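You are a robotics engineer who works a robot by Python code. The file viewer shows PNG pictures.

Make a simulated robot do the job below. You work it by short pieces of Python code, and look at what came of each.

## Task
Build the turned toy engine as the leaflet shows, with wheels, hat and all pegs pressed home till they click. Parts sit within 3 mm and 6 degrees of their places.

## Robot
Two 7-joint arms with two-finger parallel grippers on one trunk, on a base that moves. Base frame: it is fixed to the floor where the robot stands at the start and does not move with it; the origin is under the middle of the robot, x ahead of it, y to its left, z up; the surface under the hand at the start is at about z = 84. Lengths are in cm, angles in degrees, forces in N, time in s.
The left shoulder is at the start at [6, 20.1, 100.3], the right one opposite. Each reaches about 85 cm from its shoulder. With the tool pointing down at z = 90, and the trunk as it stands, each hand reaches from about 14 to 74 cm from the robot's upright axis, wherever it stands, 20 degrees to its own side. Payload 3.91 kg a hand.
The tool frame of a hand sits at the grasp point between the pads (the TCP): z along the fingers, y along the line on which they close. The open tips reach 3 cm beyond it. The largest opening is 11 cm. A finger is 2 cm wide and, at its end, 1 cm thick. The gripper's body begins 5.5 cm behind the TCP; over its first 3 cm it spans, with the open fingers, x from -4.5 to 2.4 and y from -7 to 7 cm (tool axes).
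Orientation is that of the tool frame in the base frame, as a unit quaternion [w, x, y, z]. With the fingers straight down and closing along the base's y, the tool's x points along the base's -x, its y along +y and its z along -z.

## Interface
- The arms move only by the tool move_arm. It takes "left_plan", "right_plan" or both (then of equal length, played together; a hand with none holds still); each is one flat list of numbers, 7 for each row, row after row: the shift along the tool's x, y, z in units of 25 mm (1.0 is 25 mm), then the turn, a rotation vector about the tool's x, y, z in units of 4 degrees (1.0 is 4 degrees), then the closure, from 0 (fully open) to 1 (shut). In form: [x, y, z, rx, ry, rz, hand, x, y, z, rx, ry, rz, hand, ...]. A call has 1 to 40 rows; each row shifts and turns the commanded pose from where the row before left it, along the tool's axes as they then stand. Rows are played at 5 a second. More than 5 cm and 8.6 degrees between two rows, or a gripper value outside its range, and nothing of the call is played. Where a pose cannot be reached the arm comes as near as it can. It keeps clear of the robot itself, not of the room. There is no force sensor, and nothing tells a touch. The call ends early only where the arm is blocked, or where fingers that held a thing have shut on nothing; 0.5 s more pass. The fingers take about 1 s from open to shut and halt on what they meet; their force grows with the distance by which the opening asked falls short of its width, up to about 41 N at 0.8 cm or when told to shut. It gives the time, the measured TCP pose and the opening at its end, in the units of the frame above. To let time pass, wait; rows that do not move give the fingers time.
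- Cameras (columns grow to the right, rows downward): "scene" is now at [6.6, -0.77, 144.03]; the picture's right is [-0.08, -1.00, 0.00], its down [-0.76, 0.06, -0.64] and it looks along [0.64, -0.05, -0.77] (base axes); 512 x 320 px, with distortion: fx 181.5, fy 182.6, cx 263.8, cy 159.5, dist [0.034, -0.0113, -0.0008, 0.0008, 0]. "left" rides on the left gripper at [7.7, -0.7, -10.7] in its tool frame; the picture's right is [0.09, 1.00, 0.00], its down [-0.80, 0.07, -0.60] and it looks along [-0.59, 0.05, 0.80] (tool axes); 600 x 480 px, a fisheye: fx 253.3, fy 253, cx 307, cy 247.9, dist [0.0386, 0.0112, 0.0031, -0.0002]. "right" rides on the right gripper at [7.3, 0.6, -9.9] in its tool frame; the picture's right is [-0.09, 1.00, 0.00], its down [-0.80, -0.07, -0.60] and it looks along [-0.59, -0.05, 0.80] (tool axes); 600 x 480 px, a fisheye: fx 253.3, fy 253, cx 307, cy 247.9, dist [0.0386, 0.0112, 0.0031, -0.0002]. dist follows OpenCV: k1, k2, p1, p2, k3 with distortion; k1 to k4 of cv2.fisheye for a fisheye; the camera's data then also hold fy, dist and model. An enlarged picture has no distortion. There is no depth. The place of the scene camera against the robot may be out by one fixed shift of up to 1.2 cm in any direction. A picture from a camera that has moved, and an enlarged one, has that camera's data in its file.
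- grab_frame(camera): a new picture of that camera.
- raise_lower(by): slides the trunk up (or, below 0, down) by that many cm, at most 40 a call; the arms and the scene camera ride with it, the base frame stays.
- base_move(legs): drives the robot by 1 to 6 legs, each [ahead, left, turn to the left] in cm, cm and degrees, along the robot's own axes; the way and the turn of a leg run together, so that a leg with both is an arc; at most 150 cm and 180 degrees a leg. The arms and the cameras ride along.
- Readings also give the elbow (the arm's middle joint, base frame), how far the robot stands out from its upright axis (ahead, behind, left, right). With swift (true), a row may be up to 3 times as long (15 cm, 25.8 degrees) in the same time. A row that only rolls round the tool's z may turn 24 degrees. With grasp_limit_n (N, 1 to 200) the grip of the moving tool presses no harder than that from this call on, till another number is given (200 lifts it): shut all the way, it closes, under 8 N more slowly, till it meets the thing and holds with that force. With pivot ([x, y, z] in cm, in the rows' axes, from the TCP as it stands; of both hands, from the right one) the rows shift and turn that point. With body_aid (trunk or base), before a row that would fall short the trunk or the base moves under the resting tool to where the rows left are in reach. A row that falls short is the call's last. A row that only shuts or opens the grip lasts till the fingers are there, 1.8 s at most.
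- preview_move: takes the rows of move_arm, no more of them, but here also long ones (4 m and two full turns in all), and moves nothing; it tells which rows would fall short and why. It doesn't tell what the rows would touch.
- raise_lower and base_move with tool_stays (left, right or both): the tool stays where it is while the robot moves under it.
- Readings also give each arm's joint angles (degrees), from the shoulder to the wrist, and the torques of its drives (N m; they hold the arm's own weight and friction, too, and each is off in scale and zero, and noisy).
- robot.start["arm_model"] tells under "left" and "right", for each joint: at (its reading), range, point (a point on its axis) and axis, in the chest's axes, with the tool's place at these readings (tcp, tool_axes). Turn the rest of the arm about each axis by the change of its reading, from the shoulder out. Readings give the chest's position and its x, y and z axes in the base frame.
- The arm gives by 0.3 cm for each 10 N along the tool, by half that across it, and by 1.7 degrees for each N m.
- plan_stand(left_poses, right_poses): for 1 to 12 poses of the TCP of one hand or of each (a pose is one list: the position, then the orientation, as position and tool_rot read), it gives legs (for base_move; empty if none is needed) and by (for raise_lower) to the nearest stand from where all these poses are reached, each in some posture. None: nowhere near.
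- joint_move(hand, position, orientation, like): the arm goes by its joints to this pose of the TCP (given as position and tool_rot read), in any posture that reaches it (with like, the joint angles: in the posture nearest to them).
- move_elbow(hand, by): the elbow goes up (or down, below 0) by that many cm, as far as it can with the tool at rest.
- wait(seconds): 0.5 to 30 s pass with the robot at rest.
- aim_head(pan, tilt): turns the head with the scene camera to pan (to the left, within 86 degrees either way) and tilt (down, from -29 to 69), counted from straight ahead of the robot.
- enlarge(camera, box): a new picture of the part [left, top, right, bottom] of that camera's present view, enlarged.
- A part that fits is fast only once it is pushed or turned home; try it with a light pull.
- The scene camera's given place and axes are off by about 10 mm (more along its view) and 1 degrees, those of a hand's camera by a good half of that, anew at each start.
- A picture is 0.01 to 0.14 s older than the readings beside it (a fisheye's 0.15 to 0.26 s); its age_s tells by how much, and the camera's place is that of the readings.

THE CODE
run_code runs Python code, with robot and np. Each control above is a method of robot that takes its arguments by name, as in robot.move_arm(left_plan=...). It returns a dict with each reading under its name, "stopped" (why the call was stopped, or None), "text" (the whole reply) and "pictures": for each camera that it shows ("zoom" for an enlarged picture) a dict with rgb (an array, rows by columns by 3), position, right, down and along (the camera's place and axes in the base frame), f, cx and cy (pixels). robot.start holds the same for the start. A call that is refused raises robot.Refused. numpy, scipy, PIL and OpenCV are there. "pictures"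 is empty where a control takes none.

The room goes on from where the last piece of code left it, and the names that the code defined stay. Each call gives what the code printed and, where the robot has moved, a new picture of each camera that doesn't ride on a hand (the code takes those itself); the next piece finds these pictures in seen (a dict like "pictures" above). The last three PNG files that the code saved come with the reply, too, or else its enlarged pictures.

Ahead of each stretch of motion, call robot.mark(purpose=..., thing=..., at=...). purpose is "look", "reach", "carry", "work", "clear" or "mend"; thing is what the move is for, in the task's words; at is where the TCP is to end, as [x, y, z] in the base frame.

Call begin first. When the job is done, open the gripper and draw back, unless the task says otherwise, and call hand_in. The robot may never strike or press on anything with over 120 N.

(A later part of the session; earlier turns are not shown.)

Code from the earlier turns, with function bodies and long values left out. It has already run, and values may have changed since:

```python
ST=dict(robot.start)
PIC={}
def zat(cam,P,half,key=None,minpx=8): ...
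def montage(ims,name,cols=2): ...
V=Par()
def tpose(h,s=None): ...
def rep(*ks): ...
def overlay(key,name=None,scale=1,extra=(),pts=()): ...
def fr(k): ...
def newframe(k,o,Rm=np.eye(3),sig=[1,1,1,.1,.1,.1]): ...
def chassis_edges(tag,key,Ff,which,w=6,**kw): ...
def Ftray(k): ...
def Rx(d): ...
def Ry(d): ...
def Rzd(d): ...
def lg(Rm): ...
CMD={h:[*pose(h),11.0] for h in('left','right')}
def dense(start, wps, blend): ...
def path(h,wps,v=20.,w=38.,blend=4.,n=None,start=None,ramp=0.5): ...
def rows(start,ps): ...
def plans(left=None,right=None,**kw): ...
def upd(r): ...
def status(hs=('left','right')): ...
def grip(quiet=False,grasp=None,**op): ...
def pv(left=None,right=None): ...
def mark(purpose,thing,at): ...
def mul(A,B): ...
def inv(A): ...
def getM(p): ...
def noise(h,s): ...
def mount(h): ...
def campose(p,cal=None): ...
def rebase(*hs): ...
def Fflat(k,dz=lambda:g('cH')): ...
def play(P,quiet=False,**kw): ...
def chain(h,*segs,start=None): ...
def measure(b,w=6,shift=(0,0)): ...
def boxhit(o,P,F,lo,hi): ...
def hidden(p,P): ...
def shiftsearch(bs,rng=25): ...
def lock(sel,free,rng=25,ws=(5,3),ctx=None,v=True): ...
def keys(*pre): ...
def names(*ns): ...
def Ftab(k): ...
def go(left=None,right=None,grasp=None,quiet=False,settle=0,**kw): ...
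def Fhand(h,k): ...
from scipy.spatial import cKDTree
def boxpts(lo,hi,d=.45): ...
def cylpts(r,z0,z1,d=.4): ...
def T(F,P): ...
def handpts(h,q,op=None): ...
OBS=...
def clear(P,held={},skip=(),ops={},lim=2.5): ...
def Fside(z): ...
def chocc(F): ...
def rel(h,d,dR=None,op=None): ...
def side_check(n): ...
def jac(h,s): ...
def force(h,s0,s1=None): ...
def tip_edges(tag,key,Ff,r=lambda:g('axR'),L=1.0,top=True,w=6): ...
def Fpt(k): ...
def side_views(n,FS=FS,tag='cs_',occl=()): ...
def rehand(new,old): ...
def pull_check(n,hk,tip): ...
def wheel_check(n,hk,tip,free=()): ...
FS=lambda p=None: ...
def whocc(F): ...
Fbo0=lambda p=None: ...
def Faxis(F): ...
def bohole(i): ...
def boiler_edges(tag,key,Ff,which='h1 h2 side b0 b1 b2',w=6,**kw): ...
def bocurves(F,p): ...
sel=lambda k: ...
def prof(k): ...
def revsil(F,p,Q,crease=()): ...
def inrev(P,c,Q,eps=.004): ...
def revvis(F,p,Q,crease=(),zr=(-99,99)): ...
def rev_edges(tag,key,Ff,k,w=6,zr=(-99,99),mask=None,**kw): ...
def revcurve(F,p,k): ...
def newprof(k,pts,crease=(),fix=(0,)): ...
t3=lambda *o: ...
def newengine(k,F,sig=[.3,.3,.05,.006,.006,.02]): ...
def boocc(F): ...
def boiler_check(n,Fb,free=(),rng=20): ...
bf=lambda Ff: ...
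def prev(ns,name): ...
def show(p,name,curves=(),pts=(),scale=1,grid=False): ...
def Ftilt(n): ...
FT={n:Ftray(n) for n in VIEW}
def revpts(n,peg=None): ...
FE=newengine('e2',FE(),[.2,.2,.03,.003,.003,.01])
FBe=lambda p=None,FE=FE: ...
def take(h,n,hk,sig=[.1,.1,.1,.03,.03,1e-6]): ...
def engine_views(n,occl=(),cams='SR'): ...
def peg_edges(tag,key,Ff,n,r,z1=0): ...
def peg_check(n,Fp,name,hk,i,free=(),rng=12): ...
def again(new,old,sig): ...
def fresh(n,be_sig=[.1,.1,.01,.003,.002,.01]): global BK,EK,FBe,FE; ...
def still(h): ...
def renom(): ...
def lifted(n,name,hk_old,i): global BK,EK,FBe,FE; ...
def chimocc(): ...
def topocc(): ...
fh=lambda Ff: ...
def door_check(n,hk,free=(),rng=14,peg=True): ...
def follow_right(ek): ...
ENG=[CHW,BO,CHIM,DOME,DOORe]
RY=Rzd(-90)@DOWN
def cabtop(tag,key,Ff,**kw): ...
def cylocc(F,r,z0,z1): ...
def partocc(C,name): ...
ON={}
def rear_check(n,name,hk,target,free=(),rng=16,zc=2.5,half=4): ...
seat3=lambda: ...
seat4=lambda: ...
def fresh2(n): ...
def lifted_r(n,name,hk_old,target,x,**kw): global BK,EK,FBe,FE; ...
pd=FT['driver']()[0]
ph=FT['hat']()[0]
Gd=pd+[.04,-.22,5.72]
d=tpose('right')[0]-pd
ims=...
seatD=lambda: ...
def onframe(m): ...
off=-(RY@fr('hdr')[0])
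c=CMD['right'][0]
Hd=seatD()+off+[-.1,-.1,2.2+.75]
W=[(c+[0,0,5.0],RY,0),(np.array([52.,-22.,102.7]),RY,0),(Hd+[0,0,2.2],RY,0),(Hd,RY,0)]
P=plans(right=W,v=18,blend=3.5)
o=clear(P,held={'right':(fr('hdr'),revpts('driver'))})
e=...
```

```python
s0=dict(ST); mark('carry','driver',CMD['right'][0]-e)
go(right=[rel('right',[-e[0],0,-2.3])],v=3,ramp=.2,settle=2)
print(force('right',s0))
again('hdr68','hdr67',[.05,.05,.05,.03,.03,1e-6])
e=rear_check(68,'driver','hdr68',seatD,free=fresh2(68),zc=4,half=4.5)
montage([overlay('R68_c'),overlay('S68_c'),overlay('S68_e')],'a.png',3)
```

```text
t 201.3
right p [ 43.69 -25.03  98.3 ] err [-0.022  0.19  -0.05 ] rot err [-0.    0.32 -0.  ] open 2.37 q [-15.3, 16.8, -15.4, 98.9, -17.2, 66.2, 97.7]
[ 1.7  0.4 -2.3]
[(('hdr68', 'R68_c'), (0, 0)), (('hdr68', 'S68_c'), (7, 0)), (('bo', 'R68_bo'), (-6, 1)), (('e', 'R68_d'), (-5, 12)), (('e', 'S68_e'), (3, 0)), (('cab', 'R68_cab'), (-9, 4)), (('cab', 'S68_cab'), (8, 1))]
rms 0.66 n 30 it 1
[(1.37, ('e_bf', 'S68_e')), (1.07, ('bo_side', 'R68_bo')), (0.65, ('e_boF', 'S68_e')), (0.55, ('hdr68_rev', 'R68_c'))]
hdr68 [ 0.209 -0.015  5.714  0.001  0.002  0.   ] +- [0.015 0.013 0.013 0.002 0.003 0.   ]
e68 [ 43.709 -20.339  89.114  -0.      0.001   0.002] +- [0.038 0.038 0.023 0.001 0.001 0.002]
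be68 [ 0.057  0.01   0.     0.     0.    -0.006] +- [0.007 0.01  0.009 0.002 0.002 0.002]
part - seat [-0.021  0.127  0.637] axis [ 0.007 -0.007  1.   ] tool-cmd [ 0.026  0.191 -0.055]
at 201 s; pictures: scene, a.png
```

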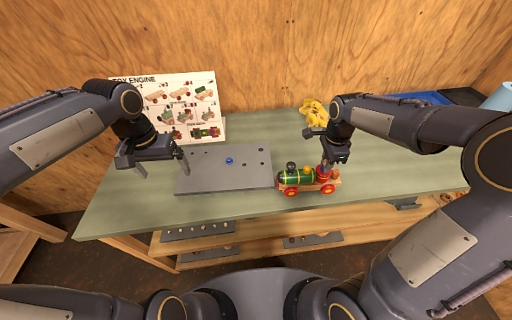

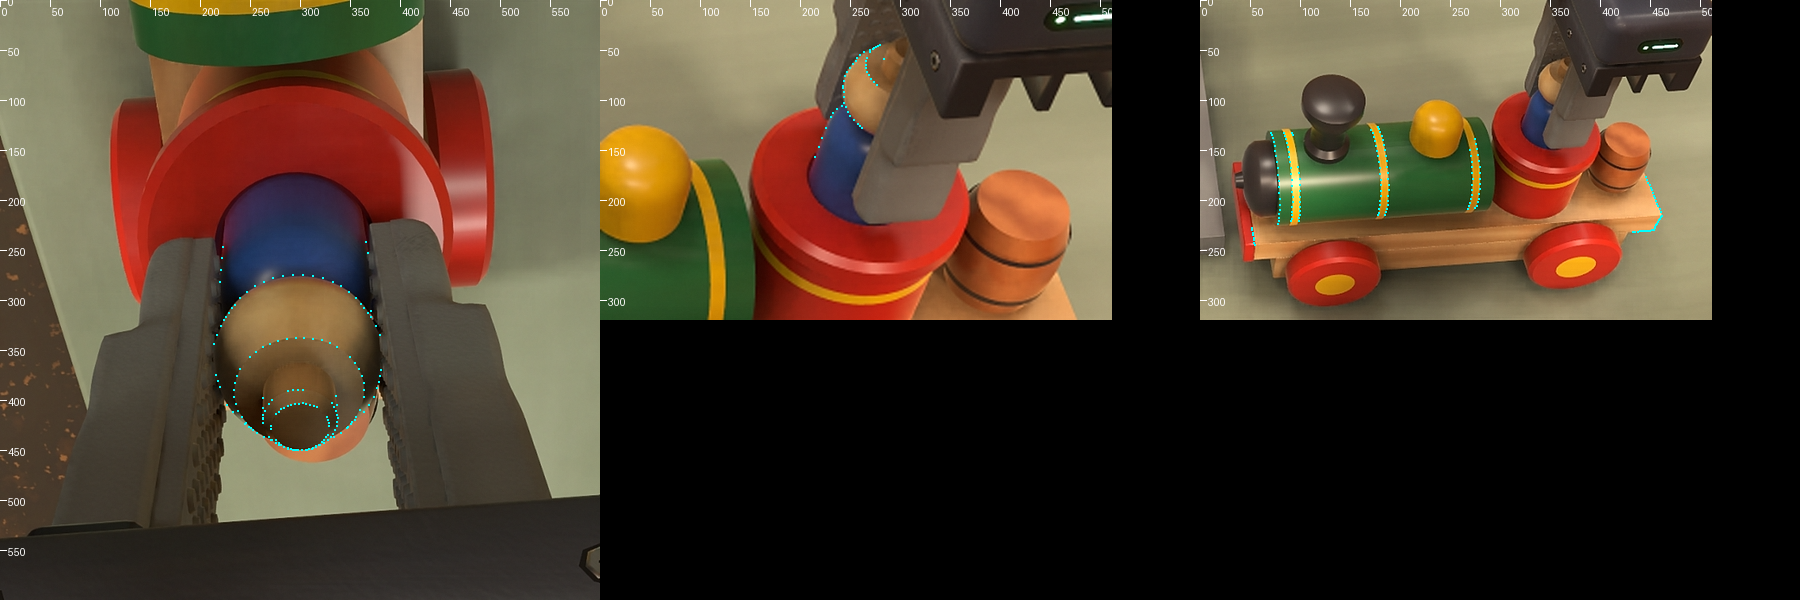

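```python
s0=dict(ST); mark('work','driver',CMD['right'][0]-[0,0,e[2]])
go(right=[rel('right',[0,-.07,-(e[2]+.85)])],v=2,ramp=.2,settle=2)
print(force('right',s0))
again('hdr69','hdr68',[.05,.05,.15,.03,.03,1e-6])
e=rear_check(69,'driver','hdr69',seatD,free=fresh2(69),zc=4,half=4.5)
montage([overlay('R69_c'),overlay('S69_c'),overlay('S69_e')],'a.png',3)
```

```text
t 202.8
right p [ 43.63 -25.16  97.74] err [-0.082  0.13   0.876] rot err [-0.16 -0.   -0.08] open 2.37 q [-14.8, 17.4, -15.6, 99.5, -17.2, 64.7, 97.4]
[-1.2  0.3 18.8]
[(('hdr69', 'R69_c'), (0, 0)), (('hdr69', 'S69_c'), (-1, -2)), (('bo', 'R69_bo'), (-1, 8)), (('e', 'R69_d'), (-4, 7)), (('e', 'S69_e'), (2, -1)), (('cab', 'R69_cab'), (-5, 13)), (('cab', 'S69_cab'), (6, -2))]
rms 0.72 n 30 it 3
[(2.41, ('cab_hole', 'R69_cab')), (1.35, ('e_bf', 'S69_e')), (1.18, ('bo_side', 'R69_bo')), (0.69, ('e_tR', 'R69_d'))]
hdr69 [ 0.21   0.012  5.702 -0.003  0.001  0.   ] +- [0.017 0.015 0.013 0.002 0.003 0.   ]
e69 [ 43.693 -20.484  89.119  -0.      0.002  -0.001] +- [0.038 0.038 0.023 0.001 0.001 0.002]
be69 [ 0.054  0.016  0.004  0.     0.    -0.005] +- [0.007 0.01  0.009 0.002 0.002 0.002]
part - seat [0.001 0.117 0.001] axis [-0.    -0.005  1.   ] tool-cmd [-0.024  0.112  0.788]
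at 203 s; pictures: scene, a.png
```

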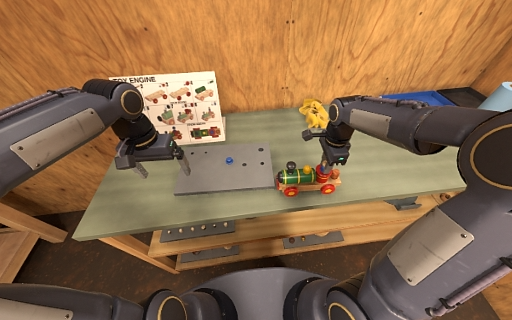

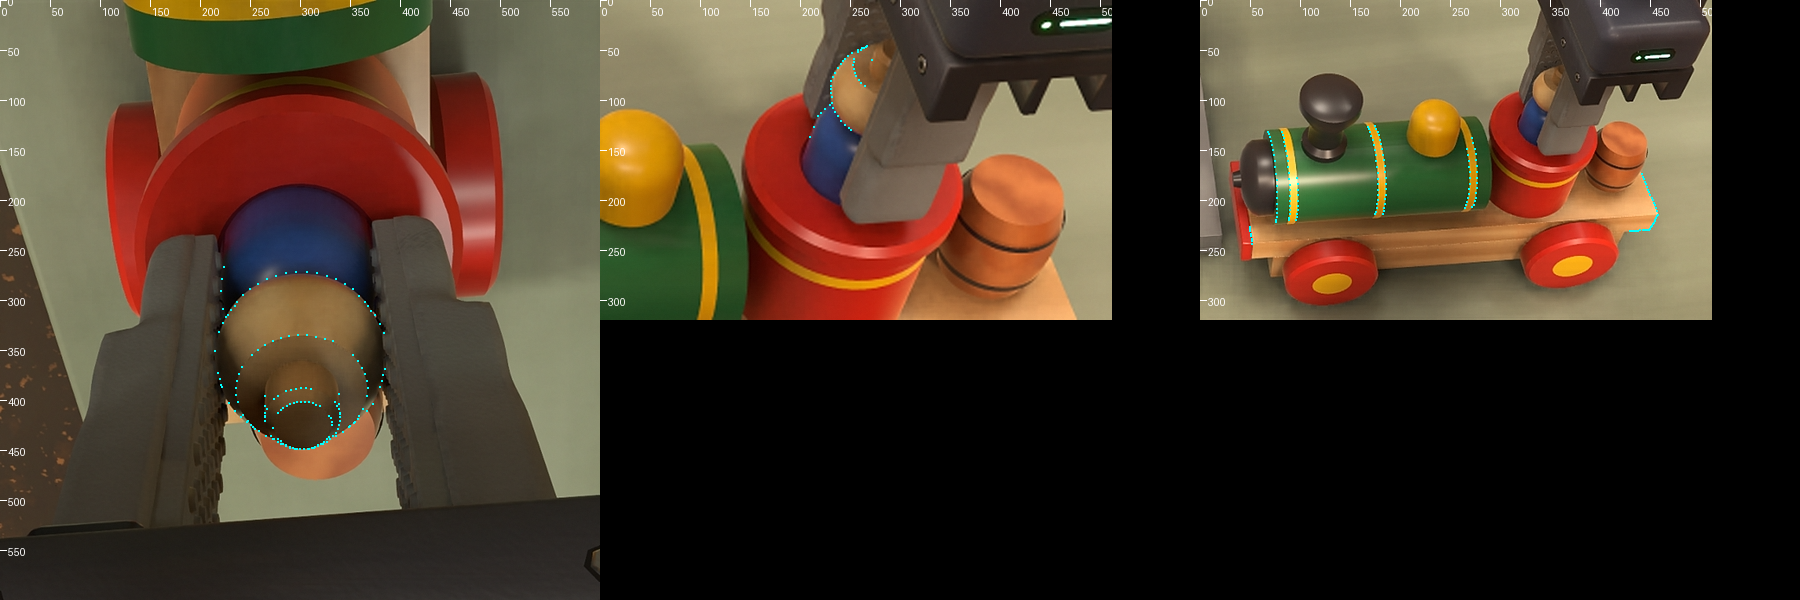

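```python
mark('work','driver',CMD['right'][0]+[0,0,1.3])
go(right=[rel('right',[0,0,1.3])],v=2,ramp=.2,settle=2)
print(force('right',s0))
lifted_r(70,'driver','hdr69',lambda:T(mul(FE(),fr('onCab')),[0,0,2.8]),V['hX'][2],zc=4,half=4.5)
montage([overlay('R70_c'),overlay('R70_cab'),overlay('R70_bo'),overlay('S70_c'),overlay('S70_e'),overlay('S70_cab')],'a.png',3)
```

```text
t 204.3
right p [ 43.77 -25.08  98.16] err [ 0.058  0.21  -0.004] rot err [-0.    0.16  0.08] open 2.37 q [-15.2, 16.9, -15.5, 98.9, -17.2, 66.0, 97.5]
[-0.6  0.2  0.9]
[(('hdriver70', 'R70_c'), (0, 1)), (('hdriver70', 'S70_c'), (8, -2)), (('bo', 'R70_bo'), (3, -2)), (('e', 'R70_d'), (1, -22)), (('e', 'S70_e'), (2, -3)), (('cab', 'R70_cab'), (2, -7)), (('cab', 'S70_cab'), (6, 6))]
rms 0.67 n 30 it 2
[(1.39, ('e_bf', 'S70_e')), (1.07, ('bo_side', 'R70_bo')), (0.63, ('e_boF', 'S70_e')), (0.52, ('bo_b21', 'R70_bo'))]
hdriver70 [ 0.203  0.008  5.707 -0.002  0.001  0.   ] +- [0.017 0.015 0.013 0.003 0.003 0.   ]
e70 [ 43.746 -20.388  89.145  -0.     -0.      0.002] +- [0.039 0.039 0.037 0.001 0.001 0.002]
be70 [ 0.058  0.012  0.001  0.    -0.    -0.005] +- [0.008 0.01  0.009 0.002 0.002 0.002]
part - seat [0.018 0.061 0.528] axis [ 0.003 -0.005  1.   ] tool-cmd [0.072 0.154 0.046]
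hand rose 0.4200000000000017 axles rose [array([0.03, 0.1 , 0.03]), array([0.07, 0.1 , 0.03])]
at 204 s; pictures: scene, a.png
```

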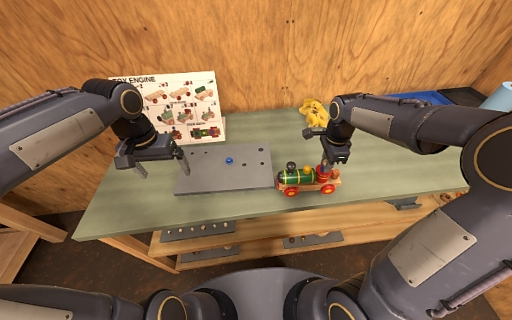

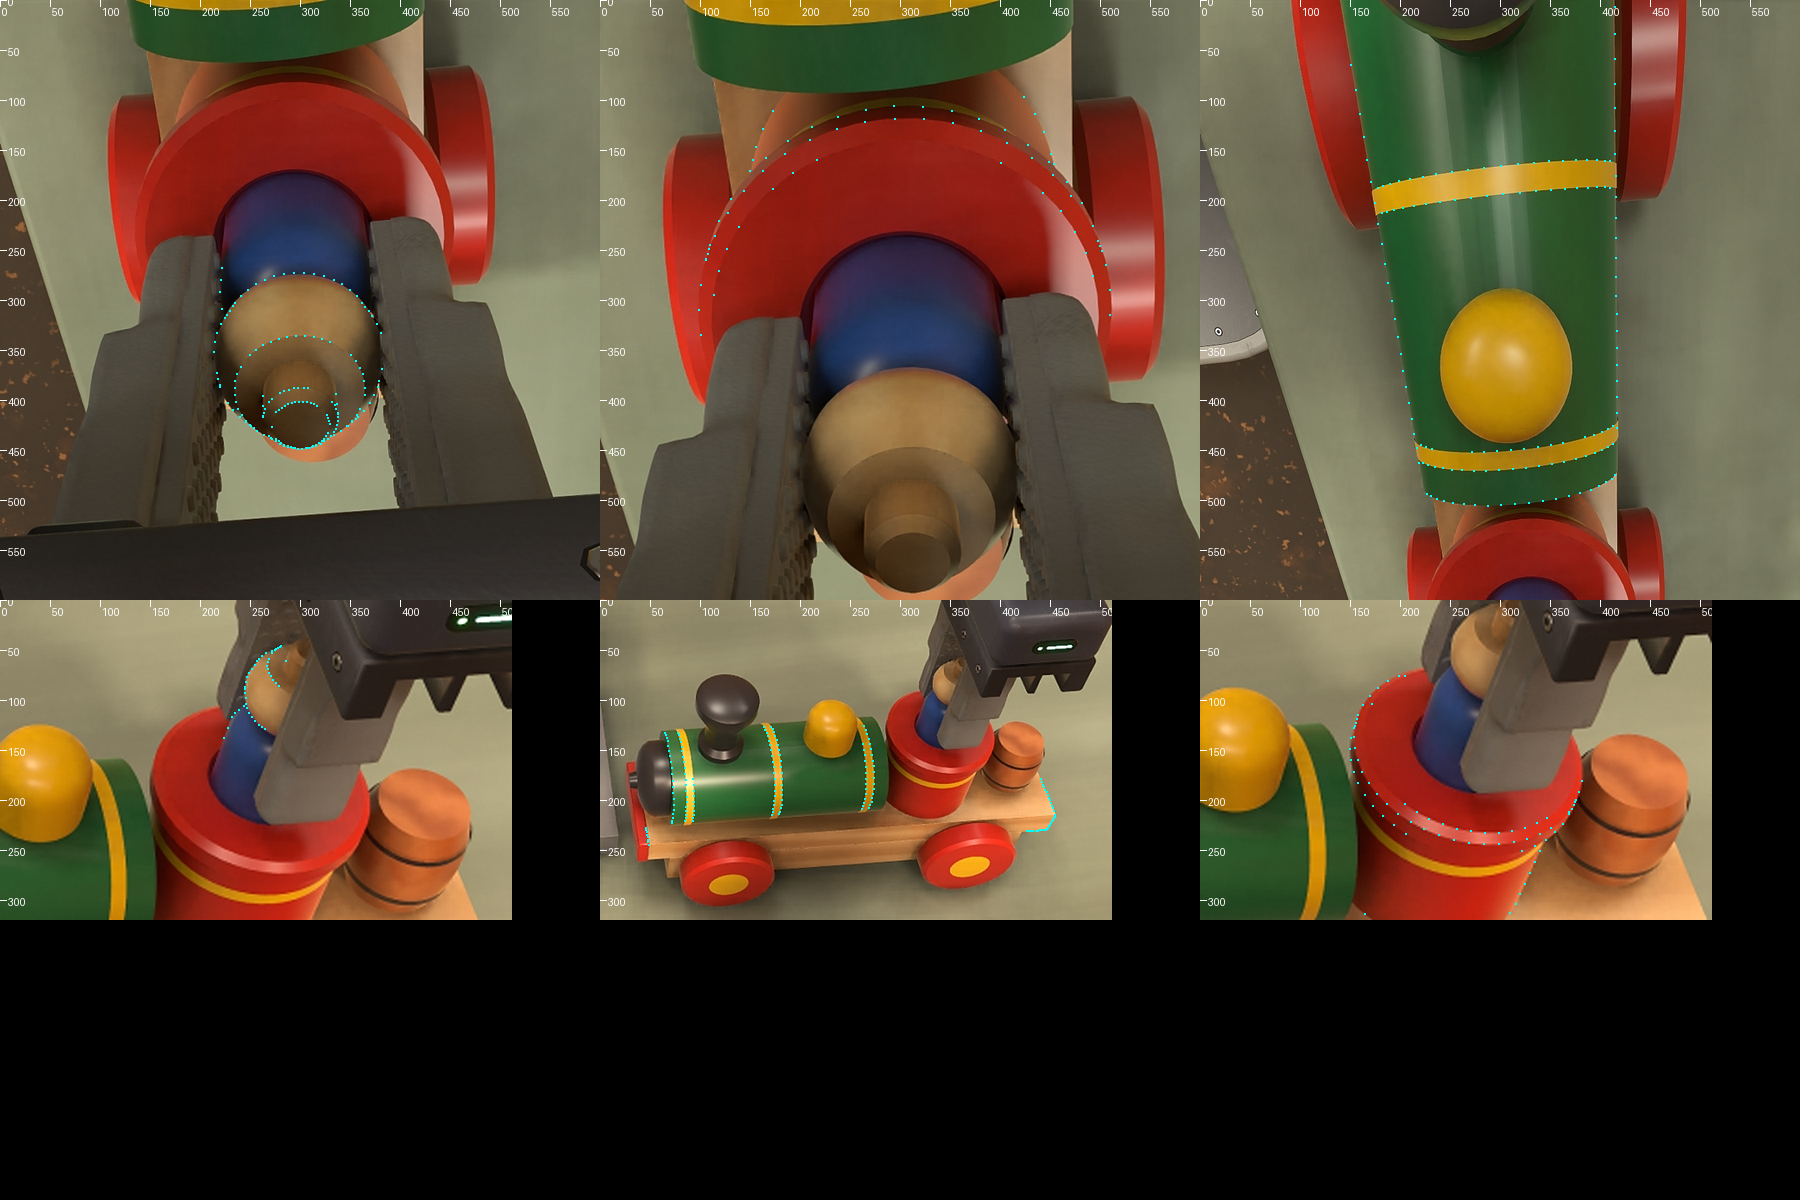

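```python
mark('carry','driver',CMD['right'][0]+[-.02,-.05,-.6])
go(right=[rel('right',[-.02,-.05,-.62])],v=2,ramp=.2)
mark('clear','driver',CMD['right'][0])
grip(right=4.6)
F0=FE(); ks=fresh2(71)
newframe('onDr',[V['hX'][2],0,2.83],np.eye(3),[.1,.1,.1,.02,.02,1e-6]); ON['driver']='onDr'
F=FE(); D=onframe('driver')(); bo=boocc(FBe())+[(FBe(),[-1.55,-2.3,0],[10,2.3,4.4])]
for c_,cam in(('R','right'),('S','scene')):
    k=f'{c_}71_dr'; zat(cam,T(D,[0,0,4.5]),3.5,k); rev_edges('dr_',k,onframe('driver'),'driver',zr=(2.5,99))
    k=f'{c_}71_cab'; zat(cam,T(onframe('cab')(),[0,0,4]),4,k); PIC[k]['occl']=bo+partocc(D,'driver'); rev_edges('cab_',k,onframe('cab'),'cab',zr=(-1,99))
zat('right',T(F,[1.5,0,4]),5.5,'R71_bo'); PIC['R71_bo']['occl']=topocc(); boiler_edges('bo_','R71_bo',FBe,'side b1 b2 B')
zat('scene',T(F,[-.5,0,2.5]),8.8,'S71_e'); PIC['S71_e']['occl']=topocc()+sum([partocc(onframe(m)(),m) for m in ON],[]); chassis_edges('e_','S71_e',FE,'tB vBL dBL'); boiler_edges('e_bo','S71_e',FBe,'b0 b1 b2 F')
renom(); lock(keys('R71','S71'),names('onDr',*ks),rng=16); rep('onDr',*ks)
montage([overlay(k) for k in PIC if k[1:].startswith('71_')],'a.png',3)
```

```text
t 205.1
right p [ 43.78 -25.25  97.63] err [0.088 0.09  0.086] rot err [-0.    0.16  0.08] open 2.37 q [-14.9, 17.1, -15.7, 99.5, -17.2, 65.0, 97.4]
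t 205.9
right p [ 43.69 -25.23  97.6 ] err [-0.002  0.11   0.056] rot err [-0.    0.16  0.08] open 4.58 q [-14.9, 17.2, -15.7, 99.6, -17.3, 64.9, 97.5]
[(('dr', 'R71_dr'), (-4, 0)), (('cab', 'R71_cab'), (2, -4)), (('dr', 'S71_dr'), (4, -1)), (('cab', 'S71_cab'), (1, -3)), (('bo', 'R71_bo'), (1, -3)), (('e', 'S71_e'), (0, -2))]
rms 0.6 n 30 it 2
[(1.12, ('bo_side', 'R71_bo')), (0.52, ('dr_rev', 'R71_dr')), (0.41, ('bo_b1-1', 'R71_bo')), (0.39, ('cab_rev', 'R71_cab'))]
onDr [-4.628  0.057  2.819 -0.001 -0.003  0.   ] +- [0.015 0.011 0.011 0.002 0.003 0.   ]
e71 [ 43.706 -20.45   89.127   0.      0.001   0.001] +- [0.039 0.038 0.023 0.001 0.001 0.002]
be71 [ 0.056  0.02   0.    -0.    -0.    -0.003] +- [0.007 0.011 0.009 0.002 0.002 0.002]
at 206 s; pictures: scene, a.png
```

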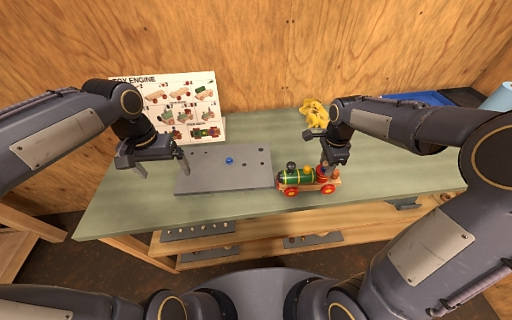

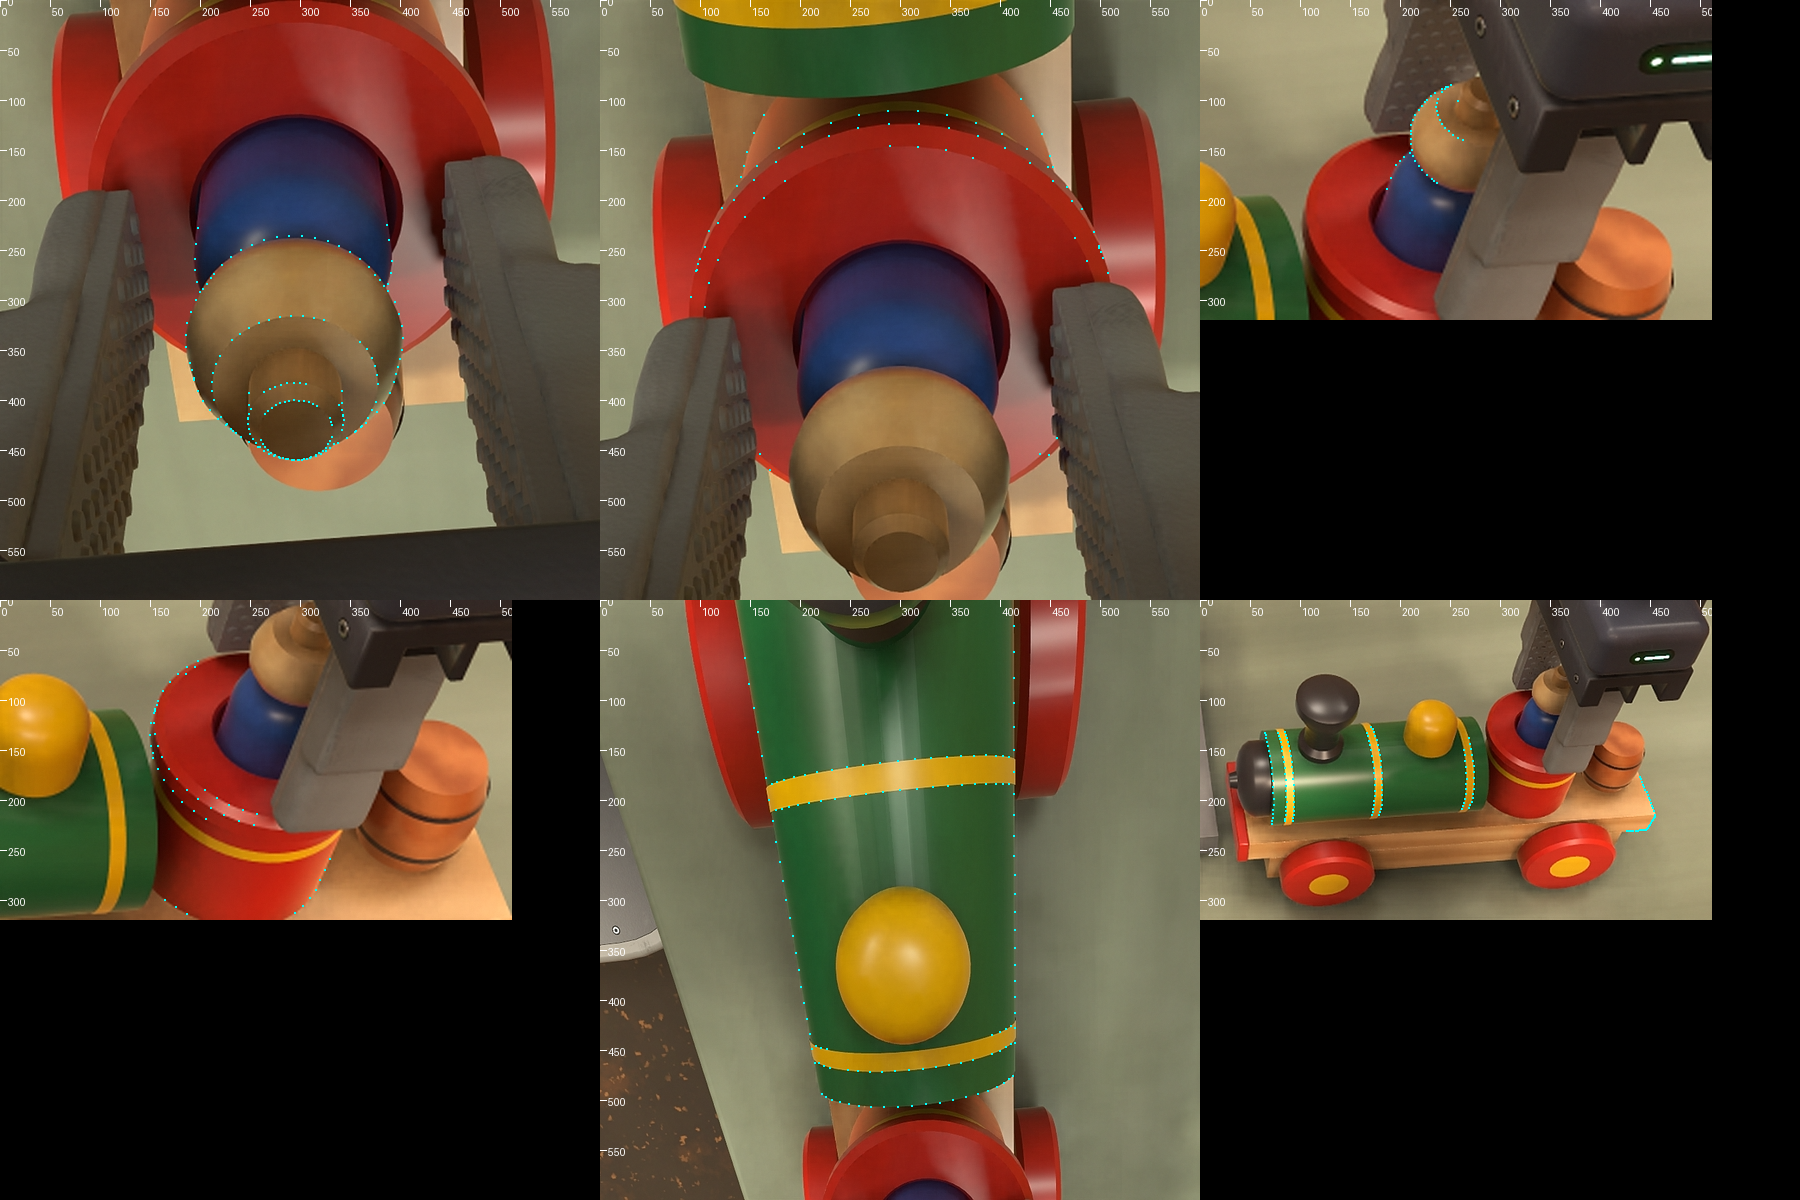

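```python
ENG.append(revpts('driver')+V['onDr'][:3]); OBS['engine']=T(FE(),np.vstack(ENG))
c=CMD['right'][0]; Gh=ph+[.04,-.1,3.6]
W=[(c+[0,0,6.3],RY,4.6),(np.array([51.,-15.,103.]),RY,4.6),(Gh+[0,0,7.5],RY,4.6),(Gh+[0,0,2.0],RY,4.4)]
P=plans(right=W,v=20,blend=3.5); o=clear(P); pv(right=W+[(Gh,RY,4.4)])
for q in P['right']: print(q[0].round(1), round(cKDTree(OBS['engine']).query(handpts('right',q))[0].min(),2))
```

```text
rows 15 near: {('right', 'engine'): (1.04, 0), ('right', 'hat'): (1.43, 14)}
every row is in reach
[ 43.7 -25.3  98.3] 1.04
[ 43.7 -25.3 100.6] 1.06
[ 44.7 -23.9 103.5] 1.67
[ 46.9 -20.8 103.5] 3.23
[ 49.2 -17.6 103.2] 3.19
[ 51.  -14.2 102.7] 2.85
[ 52.2 -10.6 101.9] 3.81
[ 53.2  -6.9 101. ] 6.35
[ 54.1  -3.2 100.2] 8.83
[55.1  0.4 99.3] 11.4
[56.1  4.1 98.4] 14.13
[57.1  7.7 97.4] 17.23
[57.6  9.7 94.6] 17.72
[57.6  9.7 92.3] 16.89
[57.6  9.7 91.5] 16.67
at 206 s; pictures: scene
```

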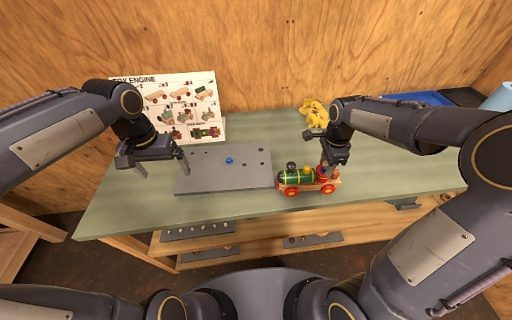

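```python
mark('reach','hat',Gh)
play({'right':P['right']+[P['right'][-1]]*2})
zat('right',ph+[0,0,.8],3,'R72_h'); rev_edges('ha_','R72_h',FT['hat'],'hat')
zat('scene',ph+[0,0,1.5],3.2,'S72_h'); rev_edges('ha_','S72_h',FT['hat'],'hat')
renom(); lock(keys('R72','S72'),names(),rng=24)
print(tpose('right')[0]-CMD['right'][0], tpose('right')[0]-ph, tpose('right')[1].round(3))
w=ST['right_opening']/2
tips=[T(tpose('right'),[[x,s*(w+d),2.979] for x in np.linspace(-1,1,9) for d in(0.11,1.)]) for s in(1,-1)]
montage([overlay('R72_h',extra=tips),overlay('S72_h',extra=tips,scale=2)],'a.png',2)
```

```text
t 210.3
right p [57.81  9.82 91.52] err [ 0.223  0.119 -0.011] rot err [-0.16  0.16  0.08] open 4.58 q [-34.8, 69.6, -8.6, 41.3, -9.2, 80.2, 123.5]
[(('ha', 'R72_h'), (7, 5)), (('ha', 'S72_h'), (1, 1))]
rms 0.36 n 12 it 1
[(0.14, ('ha_rev', 'R72_h')), (0.1, ('ha_rev', 'S72_h'))]
[ 0.154  0.184 -0.01 ] [0.194 0.084 5.59 ] [[-0.001  1.    -0.003]
 [ 1.     0.001 -0.003]
 [-0.003 -0.003 -1.   ]]
at 210 s; pictures: scene
```

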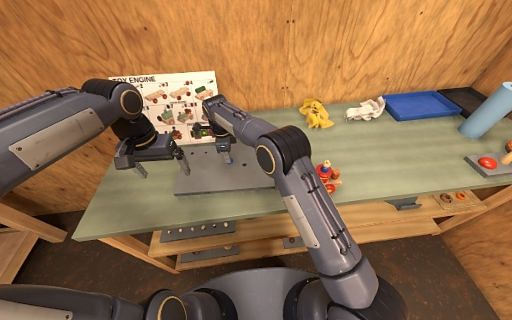

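```python
montage([overlay('R72_h',extra=tips),overlay('S72_h',extra=tips,scale=2)],'b.png',2)
```

```text
at 210 s; pictures: none, as the robot has not moved
```

```python
import os
print(os.getcwd(), [(f,os.path.getsize(f),os.path.getmtime(f)) for f in os.listdir('.') if f.endswith('.png')][-10:])
overlay('R72_h','c.png',extra=tips)
```

```text
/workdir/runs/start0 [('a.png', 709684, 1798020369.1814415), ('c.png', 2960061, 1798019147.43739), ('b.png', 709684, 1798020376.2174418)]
at 210 s; pictures: c.png
```

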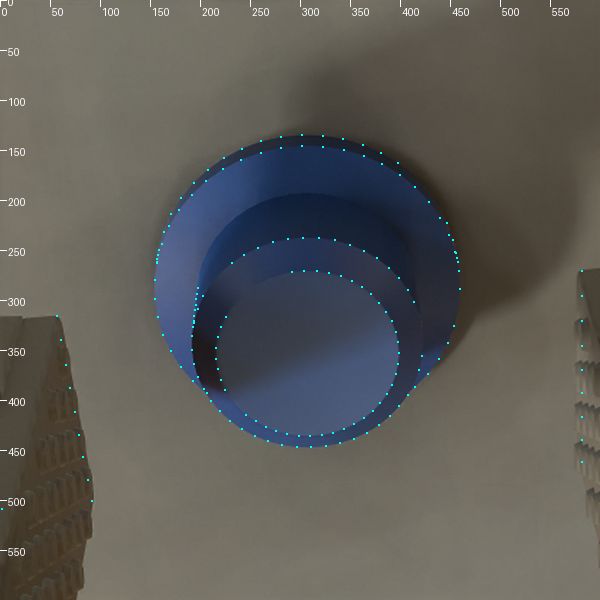

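```python
Gh=ph+[-.08,-.06,3.58]
mark('reach','hat',Gh)
go(right=[(Gh,RY,3.8)],v=6,ramp=.3,settle=2)
zat('right',ph+[0,0,.8],3,'R73_h'); rev_edges('ha_','R73_h',FT['hat'],'hat')
renom(); lock(keys('R73'),names(),rng=20)
d=tpose('right')[0]-ph; print(tpose('right')[0]-CMD['right'][0], d)
ims=[overlay('R73_h')]
if abs(d[0])<.15 and abs(d[1])<.25 and 3.42<d[2]<3.8:
    grip(right=0)
    zat('right',ph+[0,0,.8],3,'R74_h'); rev_edges('ha_','R74_h',FT['hat'],'hat')
    renom(); lock(keys('R74'),names(),rng=20); print(tpose('right')[0]-ph)
    ims+=[overlay('R74_h'),show(zat('scene',ph+[0,0,1.5],3.2),None)]
montage(ims,'a.png',3)
```

```text
t 211.5
right p [57.5   9.73 89.45] err [ 0.033 -0.011 -0.061] rot err [-0.32  0.32 -0.16] open 3.87 q [-33.8, 70.2, -6.5, 43.7, -11.3, 77.3, 124.7]
[(('ha', 'R73_h'), (1, 7))]
rms 0.54 n 6 it 0
[(0.24, ('ha_rev', 'R73_h'))]
[ 0.027  0.059 -0.07 ] [-0.053 -0.001  3.51 ]
t 212.7
right p [57.49  9.71 89.47] err [ 0.023 -0.031 -0.041] rot err [ 0.24  0.24 -0.  ] open 2.18 q [-33.7, 69.9, -6.4, 44.1, -11.1, 76.9, 124.6]
[(('ha', 'R74_h'), (-6, 8))]
rms 0.63 n 6 it 1
[(0.22, ('ha_rev', 'R74_h'))]
[ 0.011 -0.025  3.508]
at 213 s; pictures: scene, a.png
```

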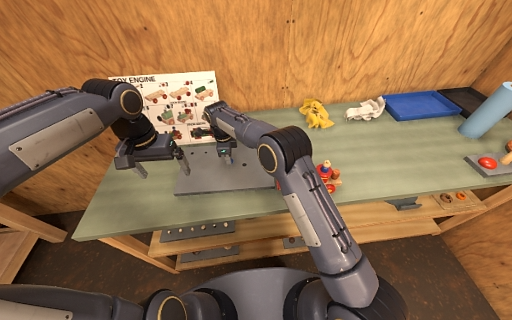

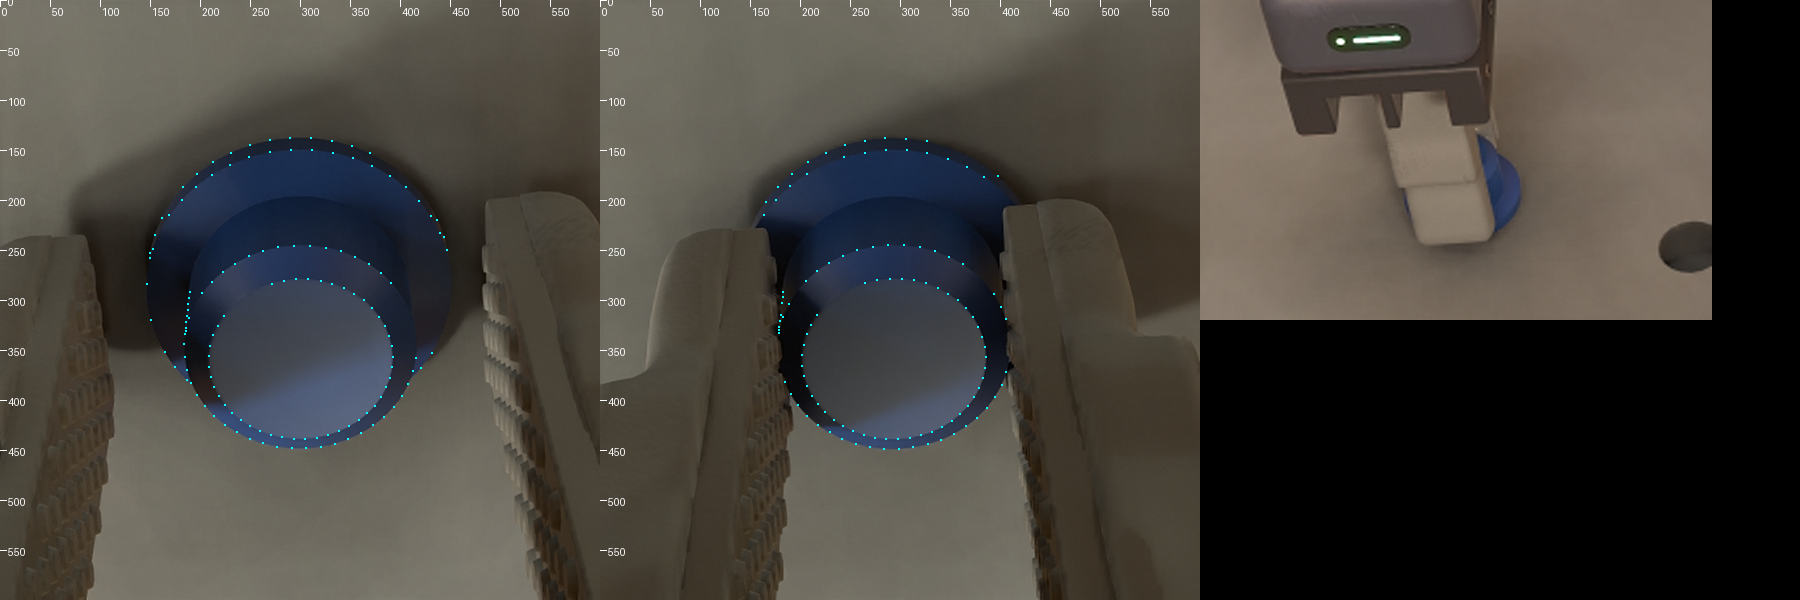

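```python
Fha=take('right','hat','hha'); print(fr('hha')[0])
seatH=lambda:T(mul(FE(),fr(ON['driver'])),[0,0,6.21])
off=-(RY@fr('hha')[0]); c=CMD['right'][0]
Hh=seatH()+off+[-.07,-.08,.8+.85]
W=[(c+[0,0,5.5],RY,0),(np.array([51.5,-20.,105.3]),RY,0),(Hh+[0,0,2.2],RY,0),(Hh,RY,0)]
P=plans(right=W,v=18,blend=3.5); o=clear(P,held={'right':(fr('hha'),revpts('hat'))}); pv(right=W)
for q in P['right']: print(q[0].round(1))
def hat_check(n,hk,dsig=[.05,.05,.03,.01,.01,1e-6],rng=16):
    ks=fresh2(n); dk=f'onDr{n}'; again(dk,'onDr',dsig); ON['driver']=dk
    FEn=FE; Fd=lambda p=None:mul(FEn(),fr(dk)); Fc=lambda p=None:mul(FEn(),fr('onCab')); Fp=Fhand('right',hk); C=Fp({'st':ST}); F=FE()
    if dsig[2]>.2: V[dk][2]+=max(0,(C[0]-seatH())[2])/2
    D=Fd(); me=partocc(C,'hat'); dr=partocc(D,'driver'); bo=boocc(FBe())+[(FBe(),[-1.55,-2.3,0],[10,2.3,4.4])]
    for c_,cam in(('R','right'),('S','scene')):
        k=f'{c_}{n}_h'; zat(cam,T(C,[0,0,.5]),2.8,k); rev_edges('hat_',k,Fp,'hat')
        k=f'{c_}{n}_dr'; zat(cam,T(D,[0,0,5]),2.8,k); PIC[k]['occl']=me; rev_edges('dr_',k,Fd,'driver',zr=(2.5,99))
        k=f'{c_}{n}_cab'; zat(cam,T(Fc(),[0,0,4]),4,k); PIC[k]['occl']=bo+dr+me; rev_edges('cab_',k,Fc,'cab',zr=(-1,99))
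    zat('right',T(F,[1.5,0,4]),5.5,f'R{n}_bo'); PIC[f'R{n}_bo']['occl']=topocc(); boiler_edges('bo_',f'R{n}_bo',FBe,'side b1 b2 B')
    k=f'S{n}_e'; zat('scene',T(F,[-.5,0,3.5]),9.5,k); PIC[k]['occl']=topocc()+me+dr+partocc(Fc(),'cab')+partocc(mul(F,fr('onBa')),'barrel'); chassis_edges('e_',k,FE,'tB vBL dBL'); boiler_edges('e_bo',k,FBe,'b0 b1 b2 F')
    renom(); lock(keys(f'R{n}',f'S{n}'),names(hk,dk,*ks),rng=rng); rep(hk,dk,*ks)
    C=Fp({'st':ST}); e=C[0]-seatH(); print('hat - seat',e,'axis',C[1][:,2],'driver axis',Fd()[1][:,2],'tool-cmd',tpose('right')[0]-CMD['right'][0])
    montage([overlay(f'{c_}{n}_{s}') for c_ in'RS' for s in('h','dr','cab')],'a.png',3); return e
if o.get(('right_held','engine'),(9,))[0]>.6 and o.get(('right','engine'),(9,))[0]>1:
    mark('carry','hat',Hh-[0,0,1.65])
    play({'right':P['right']+[P['right'][-1]]*2})
    again('hha75','hha',[.05,.05,.05,.03,.03,1e-6])
    e=hat_check(75,'hha75')
```

```text
[0.015 0.    3.508]
rows 16 near: {('right', 'tray'): (1.31, 0), ('right_held', 'tray'): (0.89, 0), ('right', 'engine'): (1.41, 15), ('right_held', 'engine'): (1.38, 15)}
every row is in reach
[57.5  9.7 90.2]
[57.5  9.7 92.3]
[57.2  8.4 95.1]
[56.6  5.2 96.6]
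[55.9  2.  97.7]
[55.3 -1.3 98.8]
[ 54.6  -4.6 100. ]
[ 53.9  -7.8 101.1]
[ 53.3 -11.1 102.2]
[ 52.6 -14.4 103.4]
[ 51.9 -17.7 104.5]
[ 50.2 -20.6 105.2]
[ 47.4 -22.7 105.4]
[ 44.6 -24.5 105.3]
[ 43.6 -25.2 104. ]
[ 43.6 -25.2 103.3]
t 217.2
right p [ 43.64 -25.01 103.37] err [0.054 0.185 0.057] rot err [-0.16  0.32 -0.  ] open 2.17 q [-17.8, 13.7, -15.0, 93.4, -17.2, 75.3, 98.0]
[(('hat', 'R75_h'), (1, 0)), (('dr', 'R75_dr'), (7, -10)), (('cab', 'R75_cab'), (5, -6)), (('hat', 'S75_h'), (5, 1)), (('dr', 'S75_dr'), (3, -2)), (('cab', 'S75_cab'), (3, -2)), (('bo', 'R75_bo'), (5, -4)), (('e', 'S75_e'), (1, -2))]
rms 0.92 n 36 it 2
[(1.52, ('bo_side', 'R75_bo')), (1.37, ('dr_rev', 'R75_dr')), (1.29, ('dr_rev', 'S75_dr')), (0.77, ('bo_b11', 'R75_bo'))]
hha75 [0.029 0.001 3.491 0.005 0.004 0.   ] +- [0.006 0.005 0.011 0.004 0.003 0.   ]
onDr75 [-4.611  0.067  2.811  0.002 -0.004  0.   ] +- [0.014 0.007 0.011 0.002 0.003 0.   ]
e75 [ 43.749 -20.373  89.122  -0.001  -0.001  -0.001] +- [0.04  0.04  0.023 0.001 0.001 0.002]
be75 [ 0.038  0.019 -0.016  0.    -0.    -0.004] +- [0.008 0.012 0.009 0.002 0.002 0.002]
hat - seat [-0.126  0.029  1.724] axis [0.005 0.004 1.   ] driver axis [ 0.001 -0.003  1.   ] tool-cmd [-0.015  0.206  0.047]
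at 217 s; pictures: scene, a.png
```

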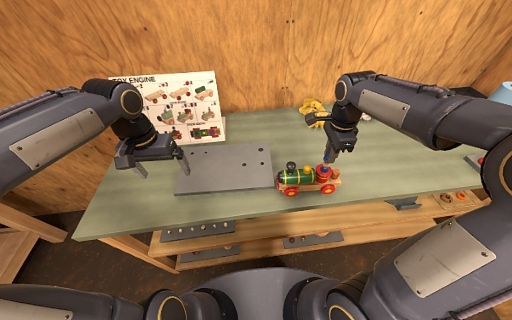

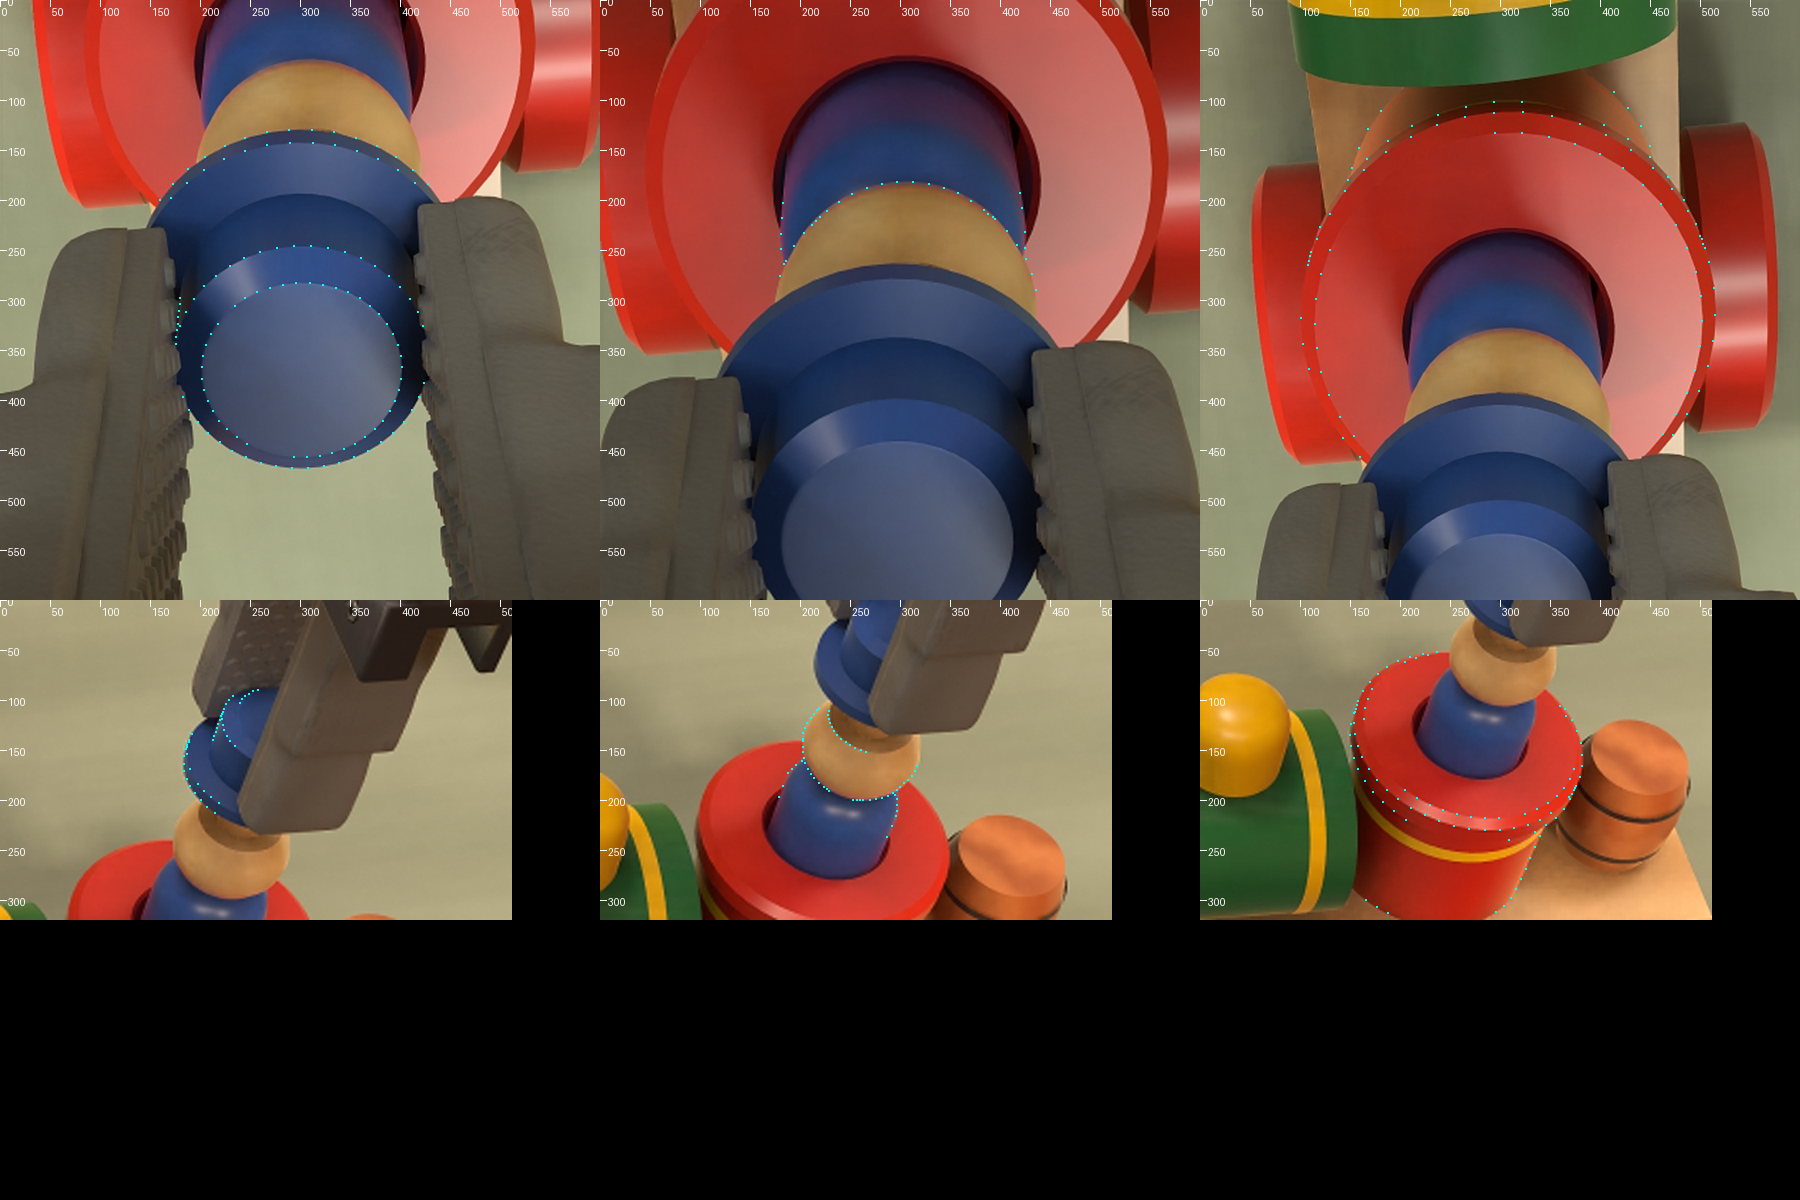

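```python
s0=dict(ST); mark('carry','hat',CMD['right'][0]-e)
go(right=[rel('right',[-e[0],-e[1],-.35]),rel('right',[-e[0],-e[1],-1.3])],v=2.5,ramp=.2,blend=.2,settle=2)
print(force('right',s0))
again('hha76','hha75',[.05,.05,.05,.03,.03,1e-6])
e=hat_check(76,'hha76',dsig=[.08,.08,.03,.02,.02,1e-6])
```

```text
t 218.5
right p [ 43.86 -24.93 101.96] err [ 0.149  0.293 -0.053] rot err [-0.16  0.32 -0.16] open 2.17 q [-17.2, 14.7, -15.2, 94.8, -17.1, 72.8, 97.8]
[ 1.2  0.9 -1.4]
[(('hat', 'R76_h'), (0, 0)), (('dr', 'R76_dr'), (8, -16)), (('cab', 'R76_cab'), (5, -1)), (('hat', 'S76_h'), (8, 3)), (('dr', 'S76_dr'), (5, -4)), (('cab', 'S76_cab'), (6, -1)), (('bo', 'R76_bo'), (3, -1)), (('e', 'S76_e'), (2, -1))]
rms 0.66 n 36 it 4
[(1.53, ('dr_rev', 'R76_dr')), (1.38, ('bo_side', 'R76_bo')), (0.76, ('dr_rev', 'S76_dr')), (0.4, ('bo_b11', 'R76_bo'))]
hha76 [ 0.013 -0.004  3.511  0.008  0.003  0.   ] +- [0.006 0.005 0.011 0.004 0.003 0.   ]
onDr76 [-4.618  0.072  2.833  0.014 -0.001  0.   ] +- [0.018 0.021 0.016 0.007 0.005 0.   ]
e76 [ 43.757 -20.372  89.133  -0.001  -0.001  -0.001] +- [0.04  0.04  0.023 0.001 0.001 0.002]
be76 [ 0.045  0.009 -0.005  0.    -0.    -0.004] +- [0.008 0.012 0.009 0.002 0.002 0.002]
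hat - seat [0.014 0.033 0.231] axis [0.008 0.002 1.   ] driver axis [0.013 0.    1.   ] tool-cmd [ 0.079  0.263 -0.089]
at 219 s; pictures: scene, a.png
```

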